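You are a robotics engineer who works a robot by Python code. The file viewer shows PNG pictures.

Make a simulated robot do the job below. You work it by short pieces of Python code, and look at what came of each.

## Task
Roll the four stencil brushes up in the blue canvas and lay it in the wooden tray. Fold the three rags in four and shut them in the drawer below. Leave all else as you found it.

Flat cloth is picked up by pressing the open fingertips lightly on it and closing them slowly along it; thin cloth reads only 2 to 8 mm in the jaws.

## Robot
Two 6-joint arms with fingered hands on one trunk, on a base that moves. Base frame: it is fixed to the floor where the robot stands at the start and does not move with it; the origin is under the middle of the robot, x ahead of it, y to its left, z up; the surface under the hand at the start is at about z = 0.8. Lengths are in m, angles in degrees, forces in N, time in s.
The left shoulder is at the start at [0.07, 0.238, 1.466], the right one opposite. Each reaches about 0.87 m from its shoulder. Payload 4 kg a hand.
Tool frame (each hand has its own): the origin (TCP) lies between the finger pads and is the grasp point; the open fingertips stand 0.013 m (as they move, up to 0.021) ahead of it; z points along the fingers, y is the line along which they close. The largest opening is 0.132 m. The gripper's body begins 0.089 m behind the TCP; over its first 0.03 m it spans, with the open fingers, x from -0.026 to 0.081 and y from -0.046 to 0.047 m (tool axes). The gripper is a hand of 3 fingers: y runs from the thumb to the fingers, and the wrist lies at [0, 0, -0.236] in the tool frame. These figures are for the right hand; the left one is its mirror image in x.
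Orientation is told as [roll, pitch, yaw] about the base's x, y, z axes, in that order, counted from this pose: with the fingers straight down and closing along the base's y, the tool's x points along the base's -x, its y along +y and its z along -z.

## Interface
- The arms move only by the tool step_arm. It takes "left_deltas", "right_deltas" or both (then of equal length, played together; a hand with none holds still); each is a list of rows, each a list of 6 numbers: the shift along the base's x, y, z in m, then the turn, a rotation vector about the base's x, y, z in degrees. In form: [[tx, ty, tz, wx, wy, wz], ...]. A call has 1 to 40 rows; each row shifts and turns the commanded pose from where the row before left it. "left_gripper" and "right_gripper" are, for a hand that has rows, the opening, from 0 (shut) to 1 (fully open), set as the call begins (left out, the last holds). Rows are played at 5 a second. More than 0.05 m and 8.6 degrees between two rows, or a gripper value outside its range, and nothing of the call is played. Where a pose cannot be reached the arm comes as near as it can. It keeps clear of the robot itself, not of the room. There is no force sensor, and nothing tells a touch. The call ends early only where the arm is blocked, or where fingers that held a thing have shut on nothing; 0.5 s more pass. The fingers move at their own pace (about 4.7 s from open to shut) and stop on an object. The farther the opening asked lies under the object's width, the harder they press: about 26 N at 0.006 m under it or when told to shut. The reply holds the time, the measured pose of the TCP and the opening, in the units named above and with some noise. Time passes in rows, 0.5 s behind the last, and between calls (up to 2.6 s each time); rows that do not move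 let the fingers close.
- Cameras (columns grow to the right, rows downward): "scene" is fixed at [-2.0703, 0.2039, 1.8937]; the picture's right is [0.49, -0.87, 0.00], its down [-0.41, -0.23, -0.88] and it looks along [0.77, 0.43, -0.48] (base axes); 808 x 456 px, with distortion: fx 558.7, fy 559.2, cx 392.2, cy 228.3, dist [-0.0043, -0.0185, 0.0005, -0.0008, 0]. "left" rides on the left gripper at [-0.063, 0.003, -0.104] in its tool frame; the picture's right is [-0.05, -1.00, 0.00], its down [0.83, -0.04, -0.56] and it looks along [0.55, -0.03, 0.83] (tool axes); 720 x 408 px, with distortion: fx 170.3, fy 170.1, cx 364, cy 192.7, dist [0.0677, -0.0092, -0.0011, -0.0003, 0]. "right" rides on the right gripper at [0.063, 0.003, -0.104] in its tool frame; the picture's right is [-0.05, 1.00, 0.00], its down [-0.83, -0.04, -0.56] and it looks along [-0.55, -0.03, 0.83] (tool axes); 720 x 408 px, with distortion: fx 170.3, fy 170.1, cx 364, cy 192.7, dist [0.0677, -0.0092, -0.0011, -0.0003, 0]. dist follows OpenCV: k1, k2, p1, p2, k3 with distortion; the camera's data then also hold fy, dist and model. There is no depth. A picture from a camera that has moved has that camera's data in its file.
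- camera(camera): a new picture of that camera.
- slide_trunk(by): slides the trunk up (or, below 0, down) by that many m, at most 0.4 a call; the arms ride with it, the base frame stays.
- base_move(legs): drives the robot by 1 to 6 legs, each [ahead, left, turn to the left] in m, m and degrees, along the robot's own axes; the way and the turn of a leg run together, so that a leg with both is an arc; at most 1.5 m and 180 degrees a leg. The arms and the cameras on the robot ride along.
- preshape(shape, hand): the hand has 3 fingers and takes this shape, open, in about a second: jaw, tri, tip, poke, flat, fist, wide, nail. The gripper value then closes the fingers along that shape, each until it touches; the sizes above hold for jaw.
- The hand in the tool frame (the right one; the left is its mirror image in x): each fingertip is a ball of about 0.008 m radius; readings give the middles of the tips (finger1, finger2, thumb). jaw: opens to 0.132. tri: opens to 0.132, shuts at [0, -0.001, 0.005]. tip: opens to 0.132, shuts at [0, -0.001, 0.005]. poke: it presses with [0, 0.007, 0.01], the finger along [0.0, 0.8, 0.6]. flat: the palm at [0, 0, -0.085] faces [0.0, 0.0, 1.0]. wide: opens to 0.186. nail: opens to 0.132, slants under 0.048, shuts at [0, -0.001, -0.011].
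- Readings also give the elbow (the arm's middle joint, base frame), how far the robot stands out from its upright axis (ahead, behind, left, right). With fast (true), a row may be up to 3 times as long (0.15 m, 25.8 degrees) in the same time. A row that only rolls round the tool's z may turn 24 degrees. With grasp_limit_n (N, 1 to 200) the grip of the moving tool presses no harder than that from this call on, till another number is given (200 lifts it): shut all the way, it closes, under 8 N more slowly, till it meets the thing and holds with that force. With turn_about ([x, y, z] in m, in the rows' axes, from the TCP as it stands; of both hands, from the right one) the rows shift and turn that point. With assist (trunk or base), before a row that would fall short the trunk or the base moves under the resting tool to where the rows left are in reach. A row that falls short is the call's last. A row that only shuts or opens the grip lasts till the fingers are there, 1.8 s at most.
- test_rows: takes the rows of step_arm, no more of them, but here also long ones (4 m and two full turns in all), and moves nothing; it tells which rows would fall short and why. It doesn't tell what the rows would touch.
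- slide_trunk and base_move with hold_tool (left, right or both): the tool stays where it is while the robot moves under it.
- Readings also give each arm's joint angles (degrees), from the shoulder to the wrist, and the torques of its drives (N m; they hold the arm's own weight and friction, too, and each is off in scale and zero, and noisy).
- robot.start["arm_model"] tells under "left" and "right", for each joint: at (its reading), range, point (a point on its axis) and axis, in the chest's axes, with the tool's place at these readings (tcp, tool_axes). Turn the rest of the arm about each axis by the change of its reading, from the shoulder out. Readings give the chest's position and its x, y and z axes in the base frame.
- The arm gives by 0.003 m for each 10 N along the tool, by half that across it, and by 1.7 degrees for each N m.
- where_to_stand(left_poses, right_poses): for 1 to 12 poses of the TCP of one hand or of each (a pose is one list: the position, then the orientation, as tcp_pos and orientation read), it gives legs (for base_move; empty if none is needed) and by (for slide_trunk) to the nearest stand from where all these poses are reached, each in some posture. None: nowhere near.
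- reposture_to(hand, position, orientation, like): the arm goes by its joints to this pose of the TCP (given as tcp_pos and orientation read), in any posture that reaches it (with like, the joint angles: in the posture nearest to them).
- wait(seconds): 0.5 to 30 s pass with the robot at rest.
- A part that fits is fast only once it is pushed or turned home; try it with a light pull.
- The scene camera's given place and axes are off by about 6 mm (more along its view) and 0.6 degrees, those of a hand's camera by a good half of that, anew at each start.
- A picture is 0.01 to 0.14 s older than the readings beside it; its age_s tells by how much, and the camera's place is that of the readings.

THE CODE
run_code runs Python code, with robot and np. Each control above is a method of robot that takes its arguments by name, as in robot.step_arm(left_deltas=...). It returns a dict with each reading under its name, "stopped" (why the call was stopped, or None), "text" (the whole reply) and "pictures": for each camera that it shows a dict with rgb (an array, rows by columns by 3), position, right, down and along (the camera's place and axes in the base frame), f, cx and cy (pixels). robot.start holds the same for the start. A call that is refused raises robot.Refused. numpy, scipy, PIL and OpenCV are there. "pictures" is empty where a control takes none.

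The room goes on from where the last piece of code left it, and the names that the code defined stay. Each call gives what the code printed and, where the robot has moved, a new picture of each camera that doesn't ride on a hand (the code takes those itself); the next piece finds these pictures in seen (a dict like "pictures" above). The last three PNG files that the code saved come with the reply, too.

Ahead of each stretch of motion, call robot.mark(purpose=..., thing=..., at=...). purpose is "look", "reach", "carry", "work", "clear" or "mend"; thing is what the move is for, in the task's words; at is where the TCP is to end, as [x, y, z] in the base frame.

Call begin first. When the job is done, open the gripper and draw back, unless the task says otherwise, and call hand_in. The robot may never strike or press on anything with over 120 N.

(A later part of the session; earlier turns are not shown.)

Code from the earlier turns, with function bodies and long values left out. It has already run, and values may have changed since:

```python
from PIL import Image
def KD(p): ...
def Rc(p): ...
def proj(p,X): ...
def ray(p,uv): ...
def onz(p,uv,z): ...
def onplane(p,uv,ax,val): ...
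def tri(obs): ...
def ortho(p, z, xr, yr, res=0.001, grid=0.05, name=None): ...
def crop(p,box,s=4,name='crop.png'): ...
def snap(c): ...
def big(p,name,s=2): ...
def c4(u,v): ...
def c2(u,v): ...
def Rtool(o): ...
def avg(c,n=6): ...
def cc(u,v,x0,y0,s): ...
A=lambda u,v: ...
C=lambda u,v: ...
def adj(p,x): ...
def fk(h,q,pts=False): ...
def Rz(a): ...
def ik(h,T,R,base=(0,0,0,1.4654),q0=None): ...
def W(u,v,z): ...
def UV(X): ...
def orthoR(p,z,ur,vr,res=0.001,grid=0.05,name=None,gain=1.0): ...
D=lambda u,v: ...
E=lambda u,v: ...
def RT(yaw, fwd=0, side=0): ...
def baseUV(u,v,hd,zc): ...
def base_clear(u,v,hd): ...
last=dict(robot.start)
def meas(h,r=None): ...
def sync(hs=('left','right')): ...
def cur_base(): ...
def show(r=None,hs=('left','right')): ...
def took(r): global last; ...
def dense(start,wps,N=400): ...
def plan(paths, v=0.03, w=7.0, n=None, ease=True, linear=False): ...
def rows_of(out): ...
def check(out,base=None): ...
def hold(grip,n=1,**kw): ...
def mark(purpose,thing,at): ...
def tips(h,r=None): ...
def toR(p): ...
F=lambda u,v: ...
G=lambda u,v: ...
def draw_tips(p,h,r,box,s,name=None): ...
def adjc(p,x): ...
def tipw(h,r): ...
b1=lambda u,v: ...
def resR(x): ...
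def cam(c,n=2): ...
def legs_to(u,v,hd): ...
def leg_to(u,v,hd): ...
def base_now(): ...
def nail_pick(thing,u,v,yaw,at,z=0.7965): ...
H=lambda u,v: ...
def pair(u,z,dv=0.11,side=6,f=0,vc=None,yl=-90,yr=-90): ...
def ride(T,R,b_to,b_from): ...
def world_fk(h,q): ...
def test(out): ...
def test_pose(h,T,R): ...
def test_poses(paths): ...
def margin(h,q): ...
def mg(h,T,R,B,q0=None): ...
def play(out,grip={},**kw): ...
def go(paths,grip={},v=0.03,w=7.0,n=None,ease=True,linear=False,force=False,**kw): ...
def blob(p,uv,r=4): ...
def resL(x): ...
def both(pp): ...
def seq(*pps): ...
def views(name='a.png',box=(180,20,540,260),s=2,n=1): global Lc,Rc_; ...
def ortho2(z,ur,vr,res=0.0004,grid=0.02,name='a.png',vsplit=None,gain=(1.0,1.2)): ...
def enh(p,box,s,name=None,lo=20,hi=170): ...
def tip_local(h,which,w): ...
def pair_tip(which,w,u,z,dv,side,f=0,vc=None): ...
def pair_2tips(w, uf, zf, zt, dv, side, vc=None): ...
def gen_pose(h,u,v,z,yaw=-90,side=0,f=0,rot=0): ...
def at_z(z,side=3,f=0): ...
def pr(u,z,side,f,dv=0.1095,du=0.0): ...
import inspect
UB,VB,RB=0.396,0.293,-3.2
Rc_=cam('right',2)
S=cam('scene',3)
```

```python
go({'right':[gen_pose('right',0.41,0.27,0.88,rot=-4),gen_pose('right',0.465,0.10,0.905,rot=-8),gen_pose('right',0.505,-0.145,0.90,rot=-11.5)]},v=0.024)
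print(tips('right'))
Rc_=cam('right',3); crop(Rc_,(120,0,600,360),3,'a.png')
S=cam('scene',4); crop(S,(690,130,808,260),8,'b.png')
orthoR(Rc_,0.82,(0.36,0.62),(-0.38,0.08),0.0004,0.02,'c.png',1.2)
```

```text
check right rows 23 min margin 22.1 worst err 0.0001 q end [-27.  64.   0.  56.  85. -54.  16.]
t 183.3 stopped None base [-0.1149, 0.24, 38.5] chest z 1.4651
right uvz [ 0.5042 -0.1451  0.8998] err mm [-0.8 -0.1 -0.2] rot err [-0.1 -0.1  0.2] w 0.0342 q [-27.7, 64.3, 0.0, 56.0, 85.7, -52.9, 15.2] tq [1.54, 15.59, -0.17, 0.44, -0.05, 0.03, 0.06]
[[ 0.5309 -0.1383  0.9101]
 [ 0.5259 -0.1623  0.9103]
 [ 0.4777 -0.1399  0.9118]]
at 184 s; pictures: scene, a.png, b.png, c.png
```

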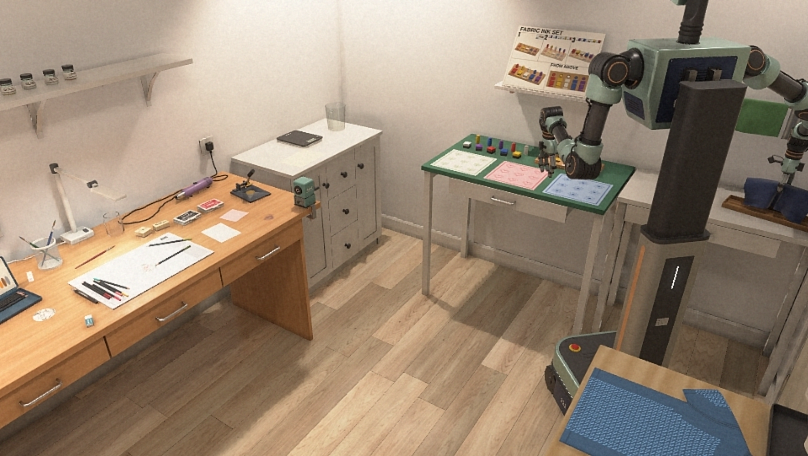

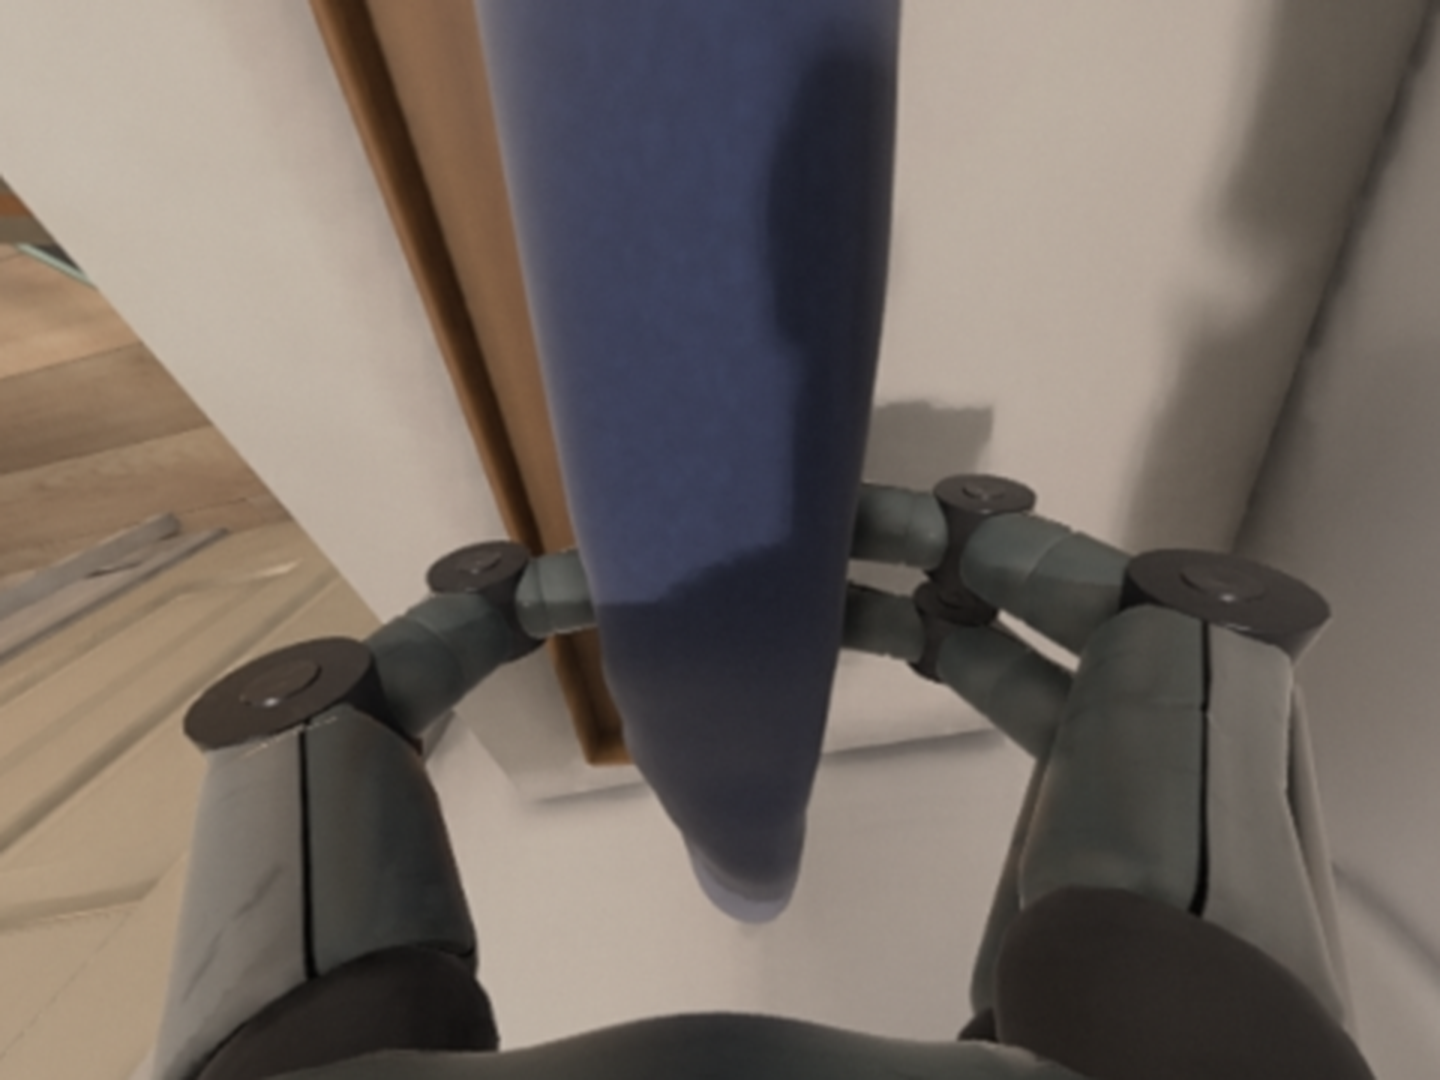

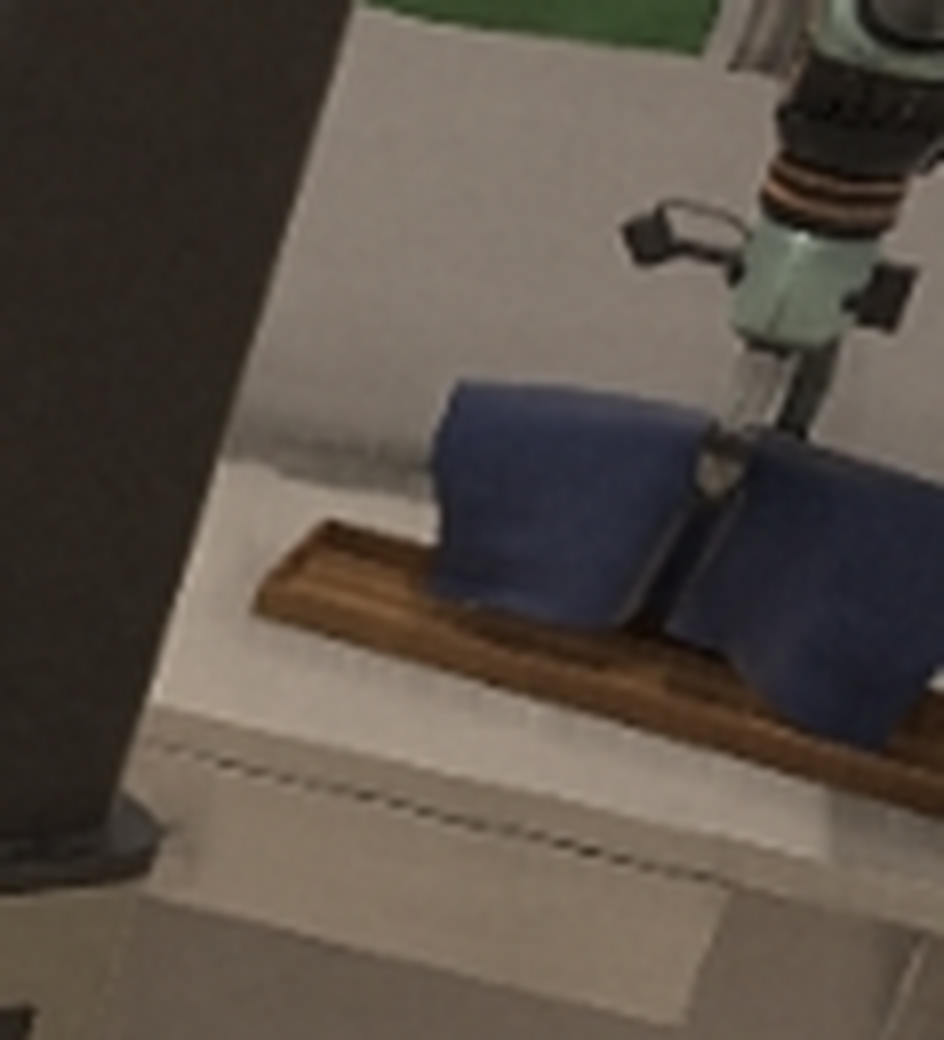

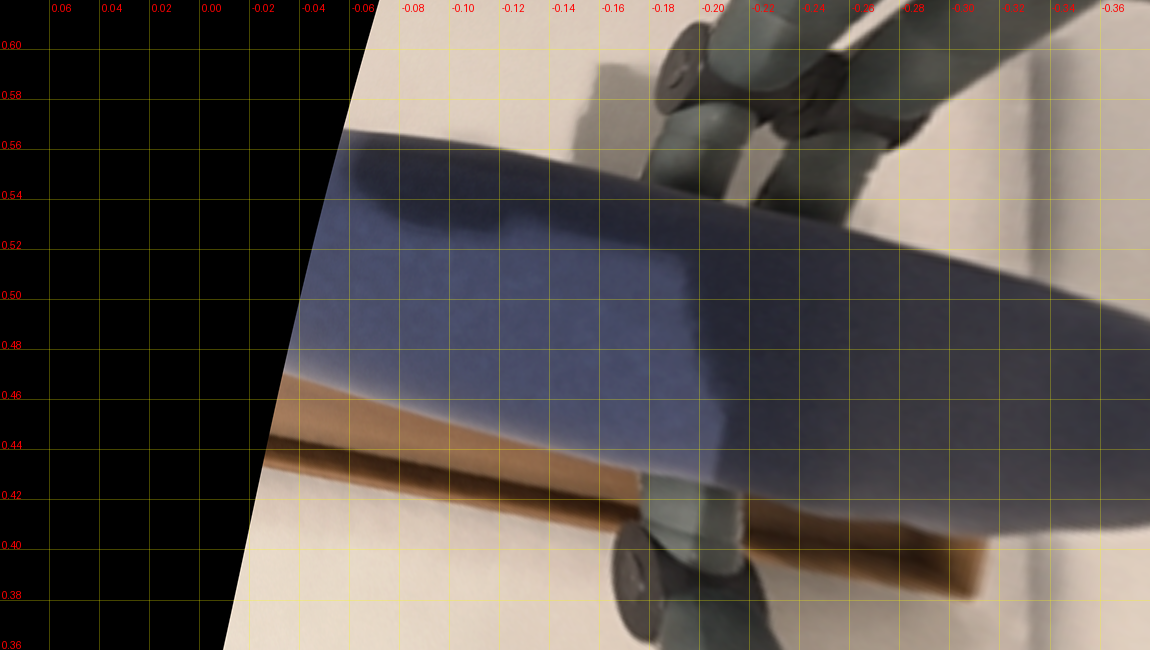

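```python
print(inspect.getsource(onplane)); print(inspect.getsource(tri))
T,R=meas('right'); nrm=R[:,1]; ax=R[:,0]
for px in [(430,592),(520,612),(610,628),(670,635),(730,660),(800,725),(880,748),(460,383),(700,412),(940,485)]:
    p=(690+px[0]/8-0.5,130+px[1]/8-0.5)
    X=onplane(S,p,T-0.02*nrm,nrm); print(px,np.round(UV(X),4),'along',round((X-T)@ax,3))
# rim height at the near-left corner
for px in [(252,612),(258,590),(330,520)]:
    p=(690+px[0]/8-0.5,130+px[1]/8-0.5); print(px,[np.round(UV(onz(S,p,z)),3) for z in (0.80,0.815,0.82,0.825)])
# knuckles
for nm,px,xo in [('f1 distal',(985,493),0.0215),('f1 mid',(1226,580),0.024),('thumb distal',(478,567),0.0095),('thumb mid',(278,682),0.012)]:
    p=(120+px[0]/3-0.5,px[1]/3-0.5); X=onplane(Rc_,p,T+xo*ax,ax); print(nm,np.round(R.T@(X-T),4))
```

```text
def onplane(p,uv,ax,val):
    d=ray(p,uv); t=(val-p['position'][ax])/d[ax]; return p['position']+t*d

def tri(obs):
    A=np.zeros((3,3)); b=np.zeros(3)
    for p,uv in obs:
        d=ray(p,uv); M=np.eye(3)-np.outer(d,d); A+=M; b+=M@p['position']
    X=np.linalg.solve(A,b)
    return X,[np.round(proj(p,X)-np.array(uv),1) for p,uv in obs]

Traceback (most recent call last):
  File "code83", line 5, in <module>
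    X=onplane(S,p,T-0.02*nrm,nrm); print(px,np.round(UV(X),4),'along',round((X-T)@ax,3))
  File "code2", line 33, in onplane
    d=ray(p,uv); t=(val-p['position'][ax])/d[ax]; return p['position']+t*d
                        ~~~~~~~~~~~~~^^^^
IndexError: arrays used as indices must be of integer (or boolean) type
at 184 s; pictures: none, as the robot has not moved
```

```python
def onpl(p,uv,X0,n):
    d=ray(p,uv); t=((np.array(X0)-p['position'])@n)/(d@n); return p['position']+t*d
for px in [(430,592),(520,612),(610,628),(670,635),(730,660),(800,725),(880,748),(460,383),(700,412),(940,485)]:
    p=(690+px[0]/8-0.5,130+px[1]/8-0.5)
    X=onpl(S,p,T-0.02*nrm,nrm); print(px,np.round(UV(X),4),'along',round((X-T)@ax,3))
for px in [(252,612),(258,590),(330,520)]:
    p=(690+px[0]/8-0.5,130+px[1]/8-0.5); print(px,[np.round(UV(onz(S,p,z)),3) for z in (0.80,0.815,0.82,0.825)])
for nm,px,xo in [('f1 distal',(985,493),0.0215),('f1 mid',(1226,580),0.024),('thumb distal',(478,567),0.0095),('thumb mid',(278,682),0.012)]:
    p=(120+px[0]/3-0.5,px[1]/3-0.5); X=onpl(Rc_,p,T+xo*ax,ax); print(nm,np.round(R.T@(X-T),4))
print('thumb in scene',(proj(S,W(*tips('right')[2]))-[690,130]+0.5)*8)
```

```text
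(430, 592) [ 0.5066 -0.032   0.8124] along 0.112
(520, 612) [ 0.4981 -0.0741  0.8159] along 0.069
(610, 628) [ 0.49   -0.1147  0.8214] along 0.027
(670, 635) [ 0.4848 -0.1408  0.827 ] along 0.001
(730, 660) [ 0.4791 -0.1692  0.823 ] along -0.028
(800, 725) [ 0.4715 -0.2074  0.7999] along -0.067
(880, 748) [ 0.4645 -0.2427  0.8004] along -0.103
(460, 383) [ 0.5098 -0.0148  0.9286] along 0.129
(700, 412) [ 0.4887 -0.1201  0.9466] along 0.021
(940, 485) [ 0.4675 -0.2261  0.942 ] along -0.087
(252, 612) [array([0.457, 0.046, 0.8  ]), array([0.422, 0.046, 0.815]), array([0.411, 0.046, 0.82 ]), array([0.399, 0.046, 0.825])]
(258, 590) [array([0.488, 0.046, 0.8  ]), array([0.453, 0.046, 0.815]), array([0.441, 0.046, 0.82 ]), array([0.429, 0.046, 0.825])]
(330, 520) [array([0.606, 0.022, 0.8  ]), array([0.569, 0.023, 0.815]), array([0.556, 0.023, 0.82 ]), array([0.544, 0.023, 0.825])]
f1 distal [ 0.0215  0.0441 -0.0244]
f1 mid [ 0.024   0.0566 -0.0549]
thumb distal [ 0.0095 -0.0461 -0.0214]
thumb mid [ 0.012  -0.0579 -0.0529]
thumb in scene [721.2858 491.2898]
at 184 s; pictures: none, as the robot has not moved
```

```python
print('elbow',UV(np.array(last['right_elbow'])))
TA=-10.6; TC=np.array([0.466,-0.143]); tn=np.array([np.cos(np.radians(TA)),np.sin(np.radians(TA))]); ta=np.array([-tn[1],tn[0]])
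def tp(n,z,a=0.0,f=0): 
    p=TC+n*tn+a*ta; return gen_pose('right',p[0],p[1],z,rot=TA,f=f)
go({'right':[tp(0.048,0.913),tp(0.062,0.910),tp(0.056,0.896),tp(0.035,0.876),tp(0.02,0.862)]},v=0.011)
print('elbow',UV(np.array(last['right_elbow'])))
Rc_=cam('right',3); crop(Rc_,(120,0,600,360),3,'a.png')
S=cam('scene',4); crop(S,(690,130,808,260),8,'b.png')
```

```text
elbow [ 0.2496 -0.1317  1.329 ]
check right rows 11 min margin 37.6 worst err 0.0001 q end [-23.  57.   0.  51.  79. -53.  12.]
t 186.8 stopped None base [-0.1149, 0.24, 38.5] chest z 1.4651
right uvz [ 0.4851 -0.1458  0.8621] err mm [-0.6  0.8  0.1] rot err [-0.1 -0.1 -0.1] w 0.0342 q [-23.2, 57.9, 0.0, 51.4, 80.0, -52.1, 11.8] tq [1.15, 15.96, -0.17, 0.8, -0.01, 0.06, 0.06]
elbow [ 0.2366 -0.1196  1.297 ]
at 187 s; pictures: scene, a.png, b.png
```

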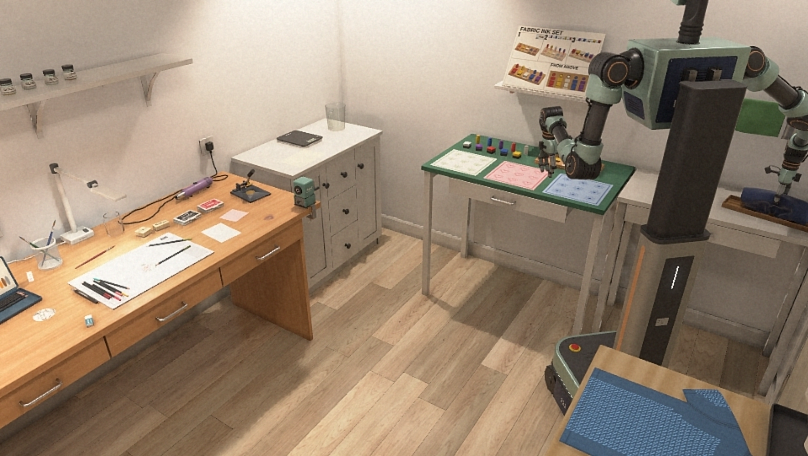

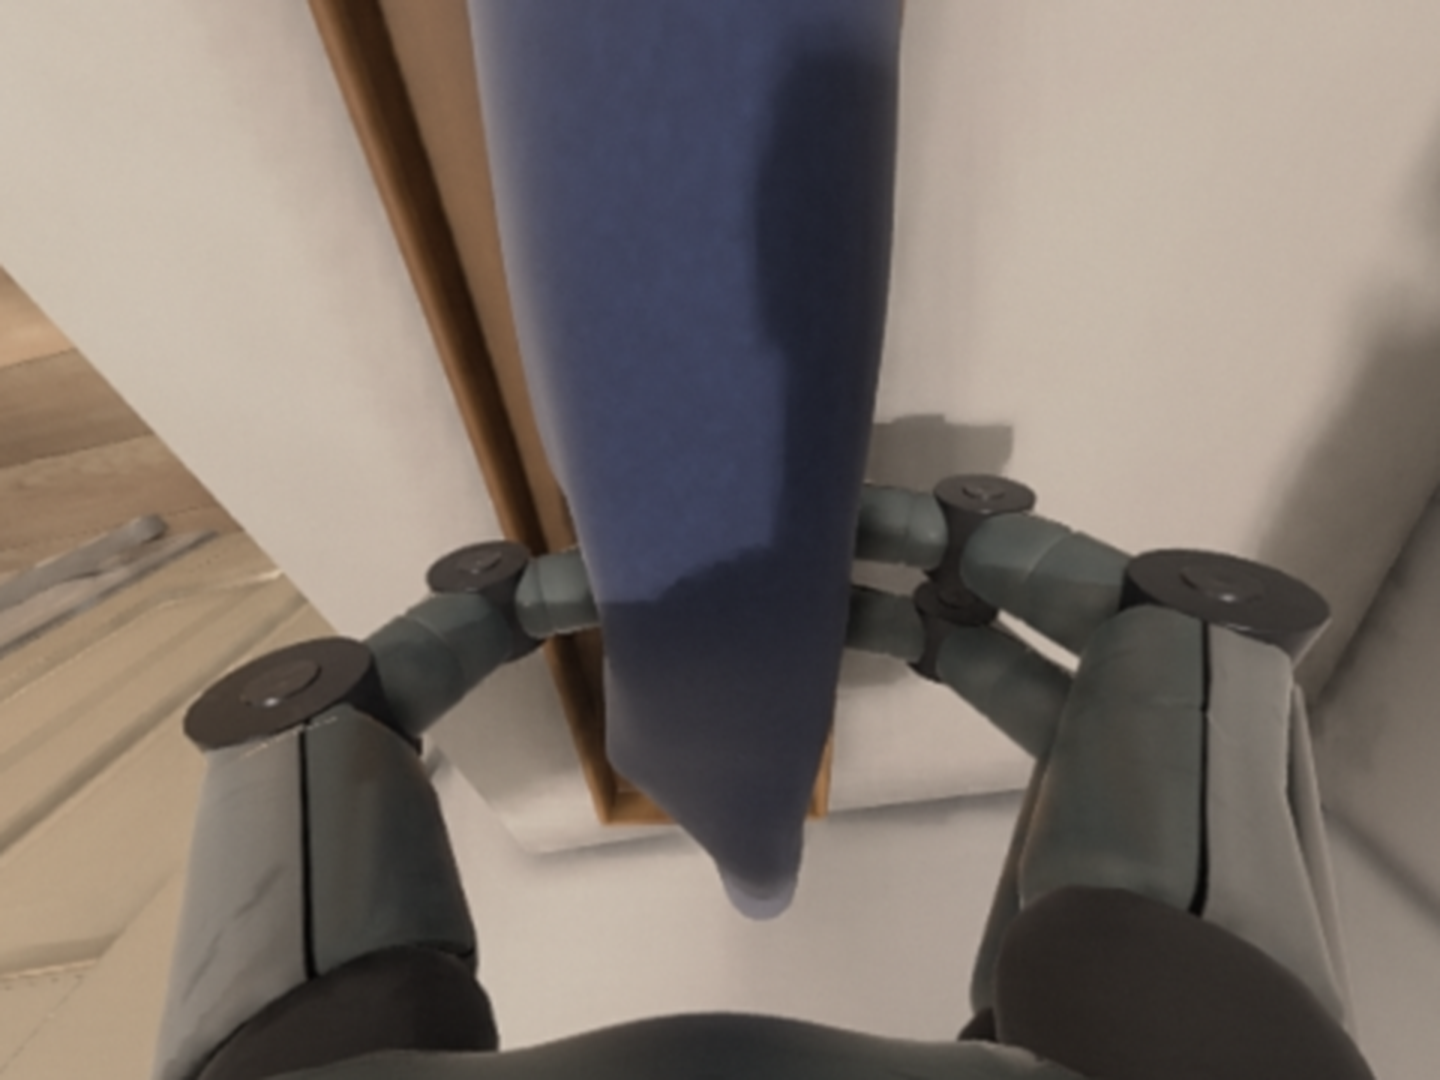

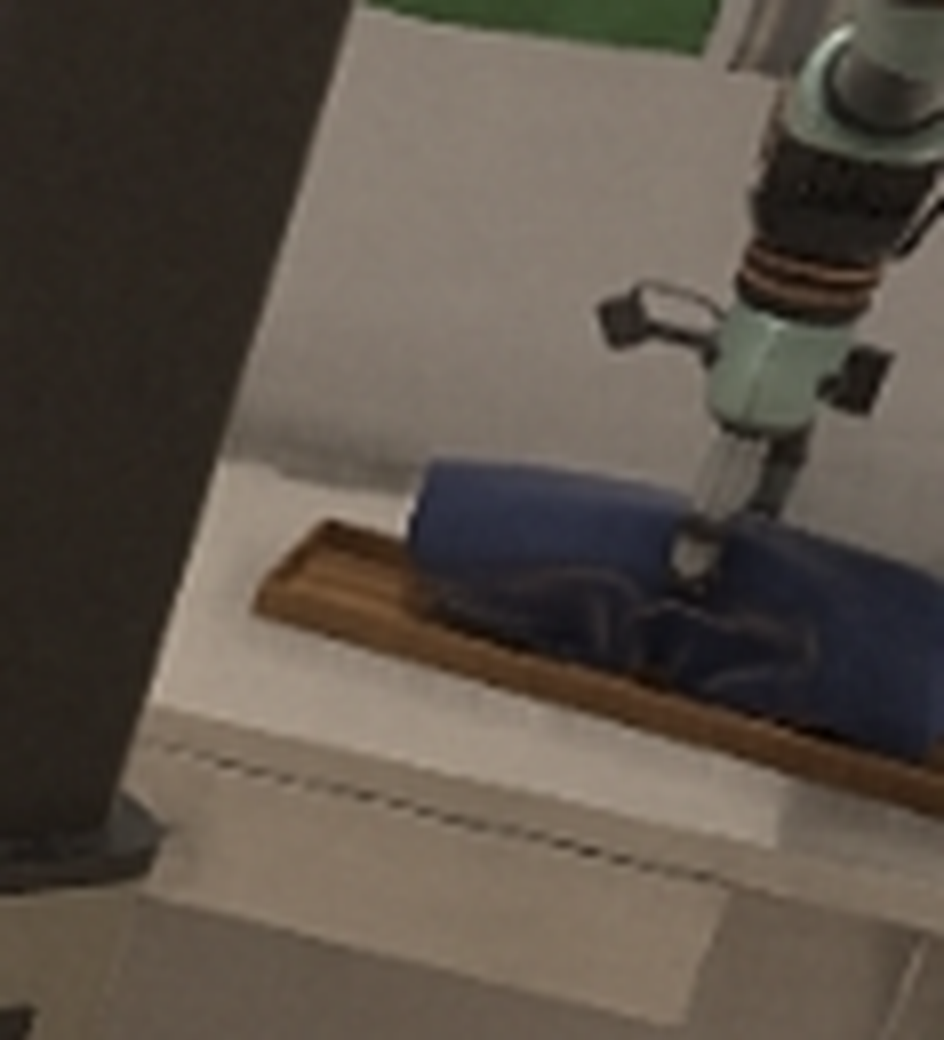

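```python
S=cam('scene',12)
im=np.clip((S['rgb'][175:240,715:808].astype(float)/255)**0.55*330-40,0,255).astype(np.uint8)
Image.fromarray(im).resize((93*14,65*14),Image.BICUBIC).save('b.png')
def NA(X):
    p=UV(X); d=p[:2]-TC; return np.round([d@tn,d@ta,p[2]],4)
for nm,px in [('bulge R',(608,750)),('bulge mid',(555,480)),('bulge L',(480,80))]:
    p=(120+px[0]/3-0.5,px[1]/3-0.5); print(nm,[NA(onz(Rc_,p,z)) for z in (0.81,0.83,0.85,0.87)])
for nm,px in [('corner NR',(603,823)),('corner FR',(828,817)),('near rim',(308,0)),('near rim',(497,520))]:
    p=(120+px[0]/3-0.5,px[1]/3-0.5); print(nm,NA(onz(Rc_,p,0.82)))
```

```text
bulge R [array([-0.0457, -0.1368,  0.81  ]), array([-0.0368, -0.1115,  0.83  ]), array([-0.0278, -0.0861,  0.85  ]), array([-0.0189, -0.0608,  0.87  ])]
bulge mid [array([-0.0373, -0.0025,  0.81  ]), array([-0.0295,  0.0056,  0.83  ]), array([-0.0217,  0.0137,  0.85  ]), array([-0.0138,  0.0217,  0.87  ])]
bulge L [array([-0.0293,  0.0871,  0.81  ]), array([-0.0225,  0.0836,  0.83  ]), array([-0.0157,  0.0802,  0.85  ]), array([-0.0089,  0.0768,  0.87  ])]
corner NR [-0.0536 -0.1785  0.82  ]
corner FR [ 0.057  -0.1794  0.82  ]
near rim [-0.0537  0.0962  0.82  ]
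near rim [-0.0547 -0.0109  0.82  ]
at 187 s; pictures: b.png
```

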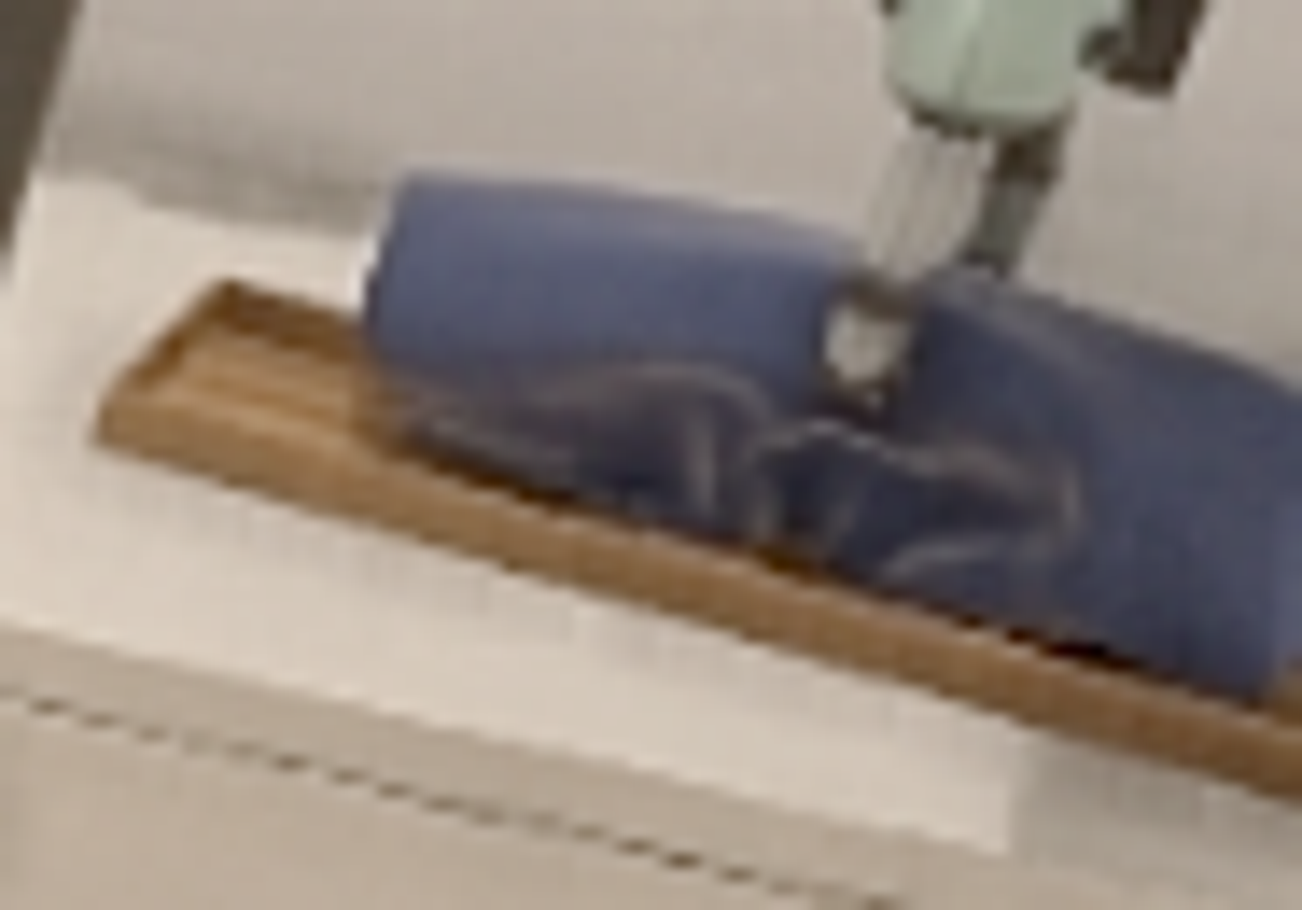

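```python
mark('mend','tail of the rolled blue canvas',tp(0.0,0.85)[0])
go({'right':[tp(0.03,0.905,f=3),tp(0.065,0.932,f=7),tp(0.10,0.925,f=10),tp(0.106,0.902,f=10),tp(0.07,0.892,f=7),tp(0.04,0.882,f=4),tp(0.018,0.866,f=2)]},v=0.016)
Rc_=cam('right',3); crop(Rc_,(120,0,600,360),3,'a.png')
def sview(box=(715,160,808,240),s=13,n=10,name='b.png',g=0.55):
    global S
    S=cam('scene',n)
    im=np.clip((S['rgb'][box[1]:box[3],box[0]:box[2]].astype(float)/255)**g*330-40,0,255).astype(np.uint8)
    Image.fromarray(im).resize((int((box[2]-box[0])*s),int((box[3]-box[1])*s)),Image.BICUBIC).save(name)
sview()
```

```text
check right rows 18 min margin 22.8 worst err 0.0001 q end [-28.  59.   0.  56.  81. -49.  15.]
t 190.7 stopped None base [-0.1148, 0.24, 38.5] chest z 1.4651
right uvz [ 0.4832 -0.146   0.8666] err mm [-0.5  0.3  0.6] rot err [ 0.1 -0.  -0.1] w 0.0339 q [-28.4, 59.9, 0.0, 56.0, 81.9, -48.0, 14.9] tq [0.83, 14.92, -0.11, 0.65, 0.0, 0.11, 0.07]
at 191 s; pictures: scene, a.png, b.png
```

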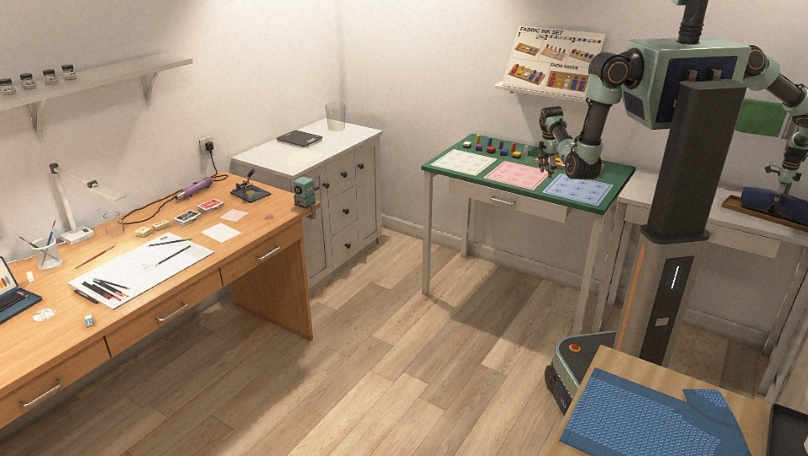

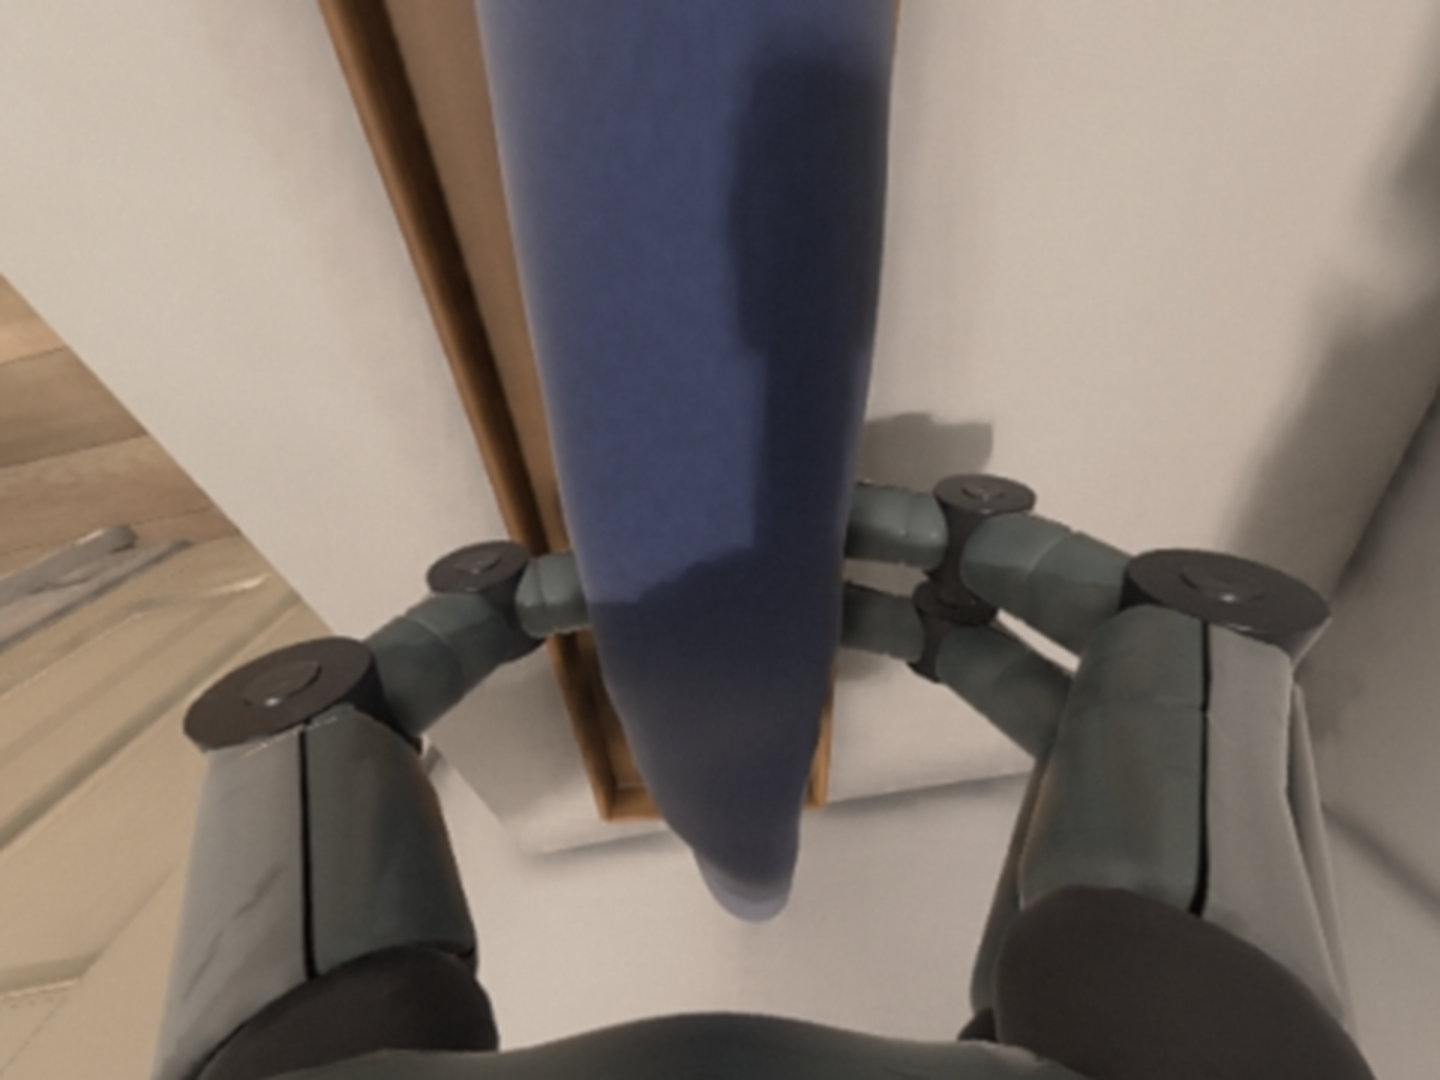

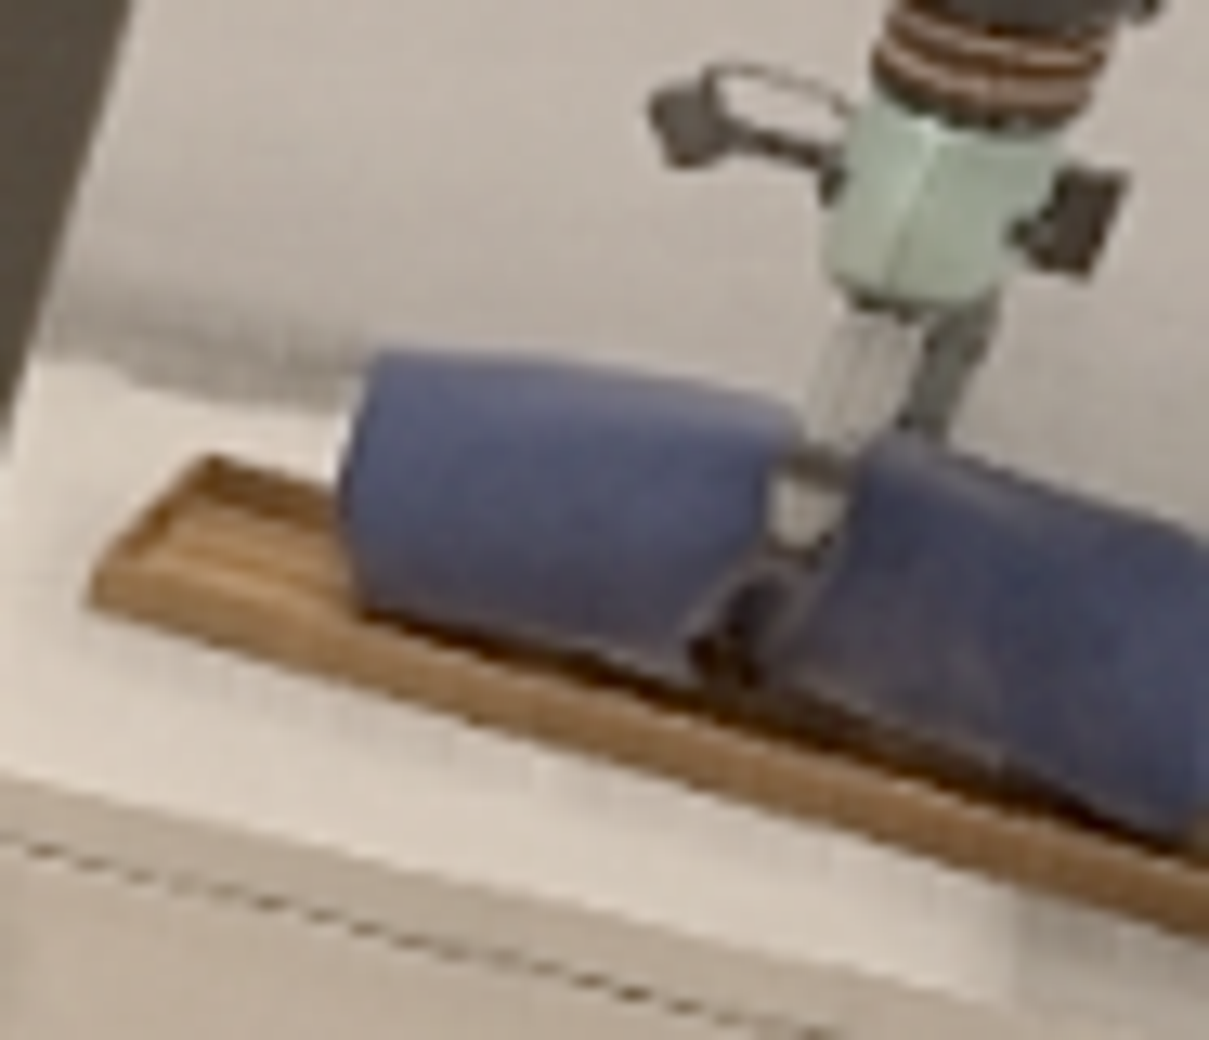

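```python
mark('carry','rolled blue canvas with the brushes',tp(0.0,0.812)[0])
go({'right':[tp(0.002,0.85,a=0.002),tp(-0.004,0.832,a=0.003),tp(0.001,0.813,a=0.003)]},v=0.010)
print(tips('right'))
Rc_=cam('right',3); crop(Rc_,(120,0,600,360),3,'a.png'); sview()
```

```text
check right rows 9 min margin 38.2 worst err 0.0001 q end [-14.  50.   0.  41.  72. -51.   6.]
t 192.9 stopped None base [-0.1148, 0.24, 38.5] chest z 1.4652
right uvz [ 0.466  -0.1399  0.814 ] err mm [-1.5  0.4  1. ] rot err [-0.1  0.1 -0.1] w 0.0342 q [-14.8, 50.0, 0.0, 41.5, 73.4, -50.6, 5.6] tq [1.88, 14.29, -0.22, 1.08, -0.04, -0.03, 0.0]
[[ 0.4927 -0.1328  0.8242]
 [ 0.4877 -0.156   0.8244]
 [ 0.4395 -0.1349  0.826 ]]
at 193 s; pictures: scene, a.png, b.png
```

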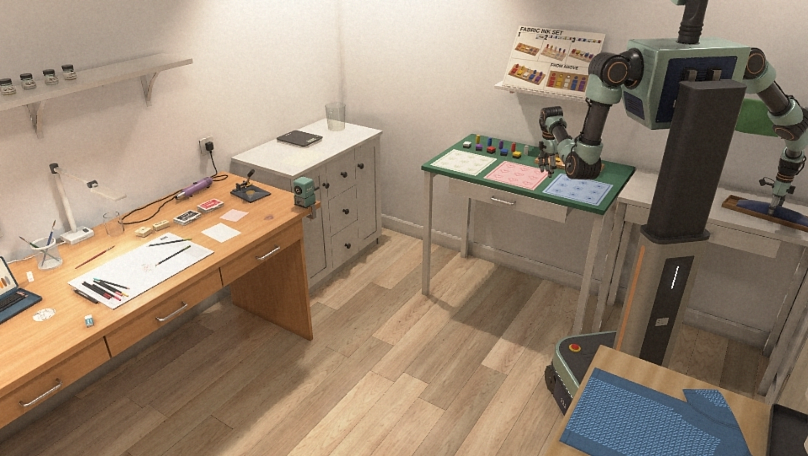

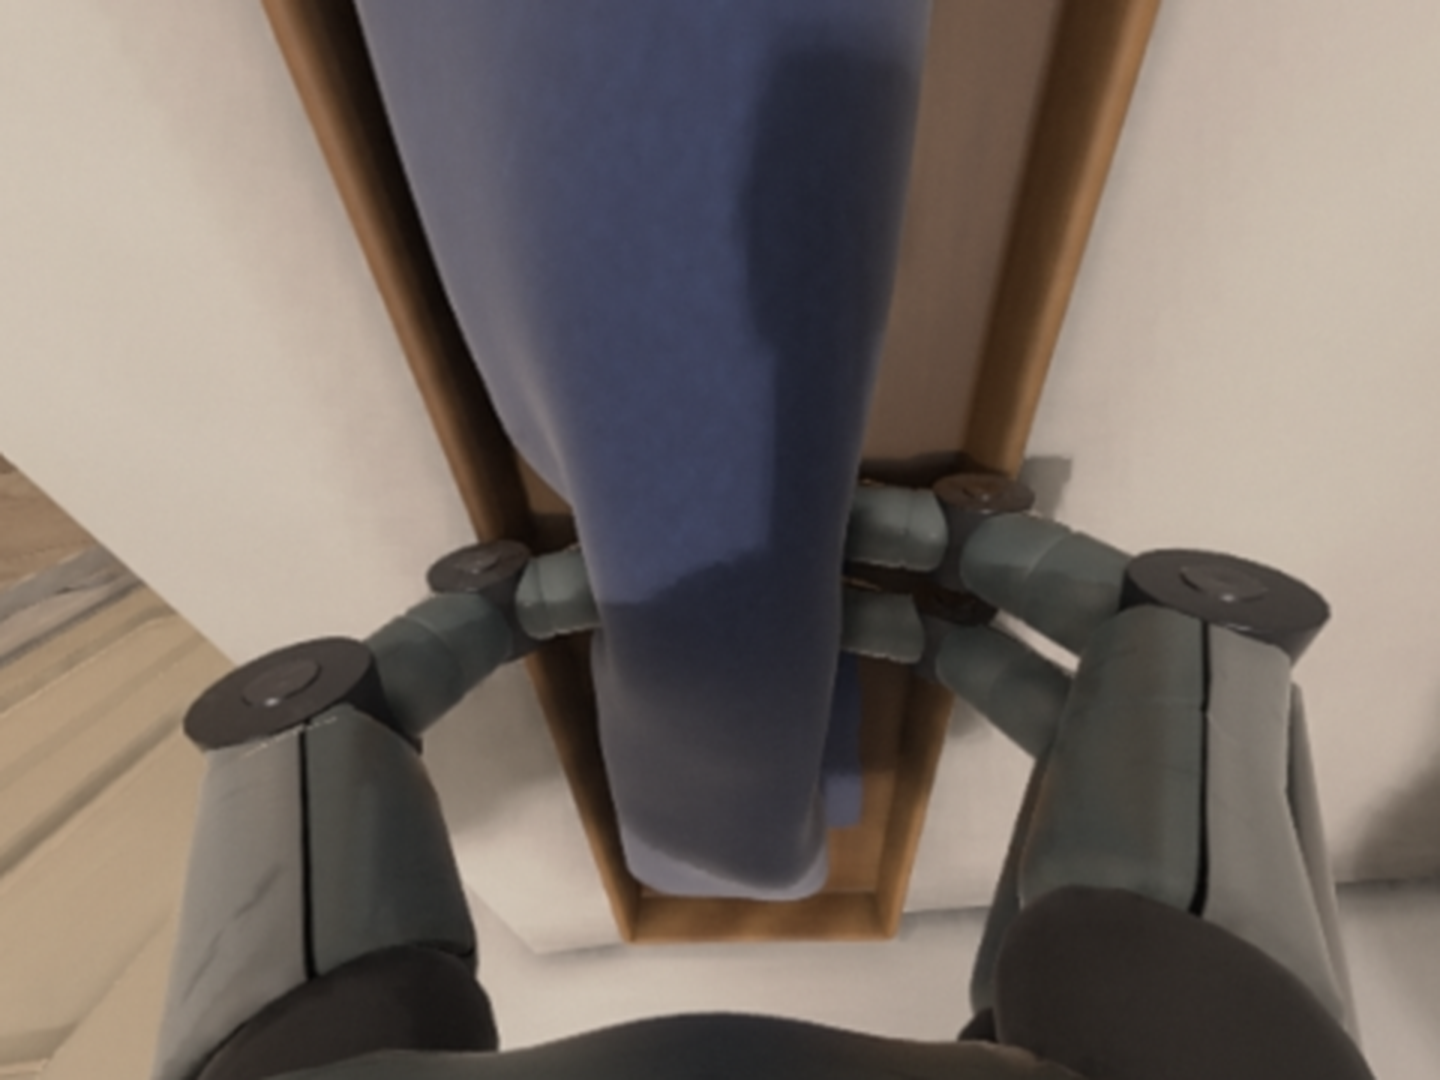

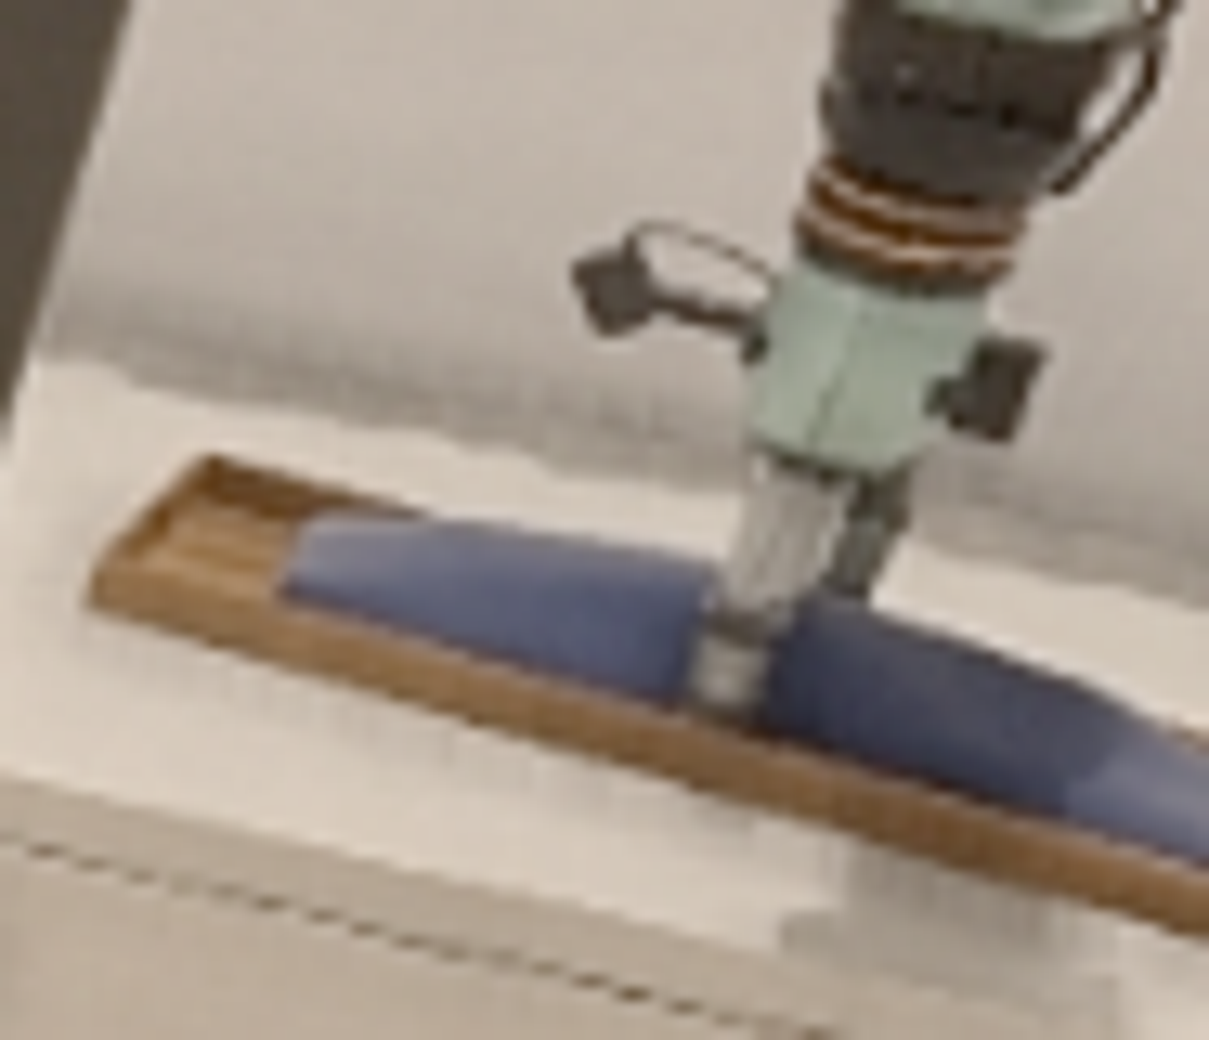

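```python
mark('clear','rolled blue canvas',tp(0.0,0.92)[0])
go({'right':[tp(0.001,0.815,a=0.003),tp(0.001,0.831,a=0.003)]},grip={'right':0.074},v=0.003,ease=False,linear=True,n=7)
print(tips('right'))
go({'right':[tp(0.001,0.86,a=0.003),tp(-0.005,0.93,a=0.03)]},grip={'right':0.09},v=0.018)
Rc_=cam('right',3); crop(Rc_,(120,0,600,360),3,'a.png'); sview()
orthoR(Rc_,0.82,(0.36,0.58),(-0.36,0.08),0.0004,0.02,'c.png',1.3)
```

```text
check right rows 7 min margin 40.3 worst err 0.0000 q end [-20.  53.   0.  49.  75. -51.  11.]
t 194.8 stopped None base [-0.1148, 0.24, 38.5] chest z 1.4651
right uvz [ 0.4665 -0.1392  0.8311] err mm [-1.1  1.   0.1] rot err [-0.1  0.  -0.1] w 0.0714 q [-20.5, 53.1, 0.0, 48.6, 75.6, -50.5, 10.4] tq [1.03, 14.96, -0.19, 1.2, 0.12, 0.22, 0.06]
[[ 0.5111 -0.135   0.8266]
 [ 0.506  -0.1586  0.8257]
 [ 0.424  -0.1312  0.8271]]
check right rows 8 min margin 0.5 worst err 0.0023 q end [-65.  90.   0.  77. 116. -28.  25.]
Traceback (most recent call last):
  File "code89", line 4, in <module>
    go({'right':[tp(0.001,0.86,a=0.003),tp(-0.005,0.93,a=0.03)]},grip={'right':0.09},v=0.018)
    ~~^^^^^^^^^^^^^^^^^^^^^^^^^^^^^^^^^^^^^^^^^^^^^^^^^^^^^^^^^^^^^^^^^^^^^^^^^^^^^^^^^^^^^^^
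  File "code41", line 24, in go
    if not t.startswith('every row') and not force: raise RuntimeError(t)
                                                    ^^^^^^^^^^^^^^^^^^^^^
RuntimeError: right hand would fall short: row 8 (row 8: joint 1 at its end (1 is at the shoulder); short by 0.005 m and 0.0 degrees; no clear posture reaches the last pose from here; it does with the base 0.071 m ahead and 0.071 to the left; it does with the tool turned by [4.0, 14.0, 0.0] degrees about the base axes; with assist the robot looks for a place from which the rows are in reach)
right fingertips at the last pose, as now bent (base frame): [[0.501, -0.146, 0.925], [0.494, -0.169, 0.925], [0.413, -0.135, 0.926]]
at 195 s; pictures: scene
```

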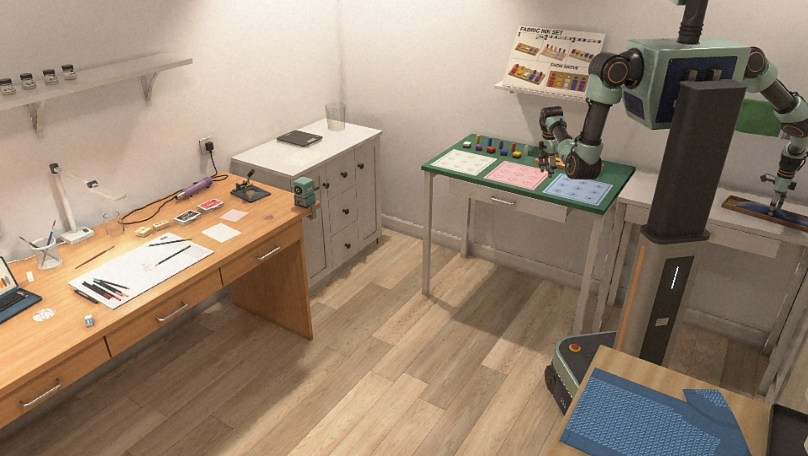

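```python
mark('clear','rolled blue canvas',W(0.47,0.15,0.89))
go({'right':[tp(0.001,0.868,a=0.008),tp(0.0,0.892,a=0.10),gen_pose('right',0.485,0.12,0.885,rot=-8)]},v=0.03)
Rc_=cam('right',4); crop(Rc_,(240,120,500,340),5,'a.png'); sview()
orthoR(Rc_,0.82,(0.36,0.60),(-0.36,0.08),0.0004,0.02,'c.png',1.3)
```

```text
check right rows 12 min margin 33.3 worst err 0.0001 q end [ -5.  39.   0.  79.  40. -77.  43.]
t 197.8 stopped None base [-0.1148, 0.24, 38.5] chest z 1.4651
right uvz [0.4845 0.1215 0.8856] err mm [-0.5  1.5  0.6] rot err [-0.1  0.2 -0. ] w 0.0734 q [-4.9, 39.9, 0.0, 78.9, 41.0, -76.8, 43.7] tq [5.99, 11.53, -0.19, 4.72, 0.11, 0.09, 0.02]
at 198 s; pictures: scene, a.png, b.png, c.png
```

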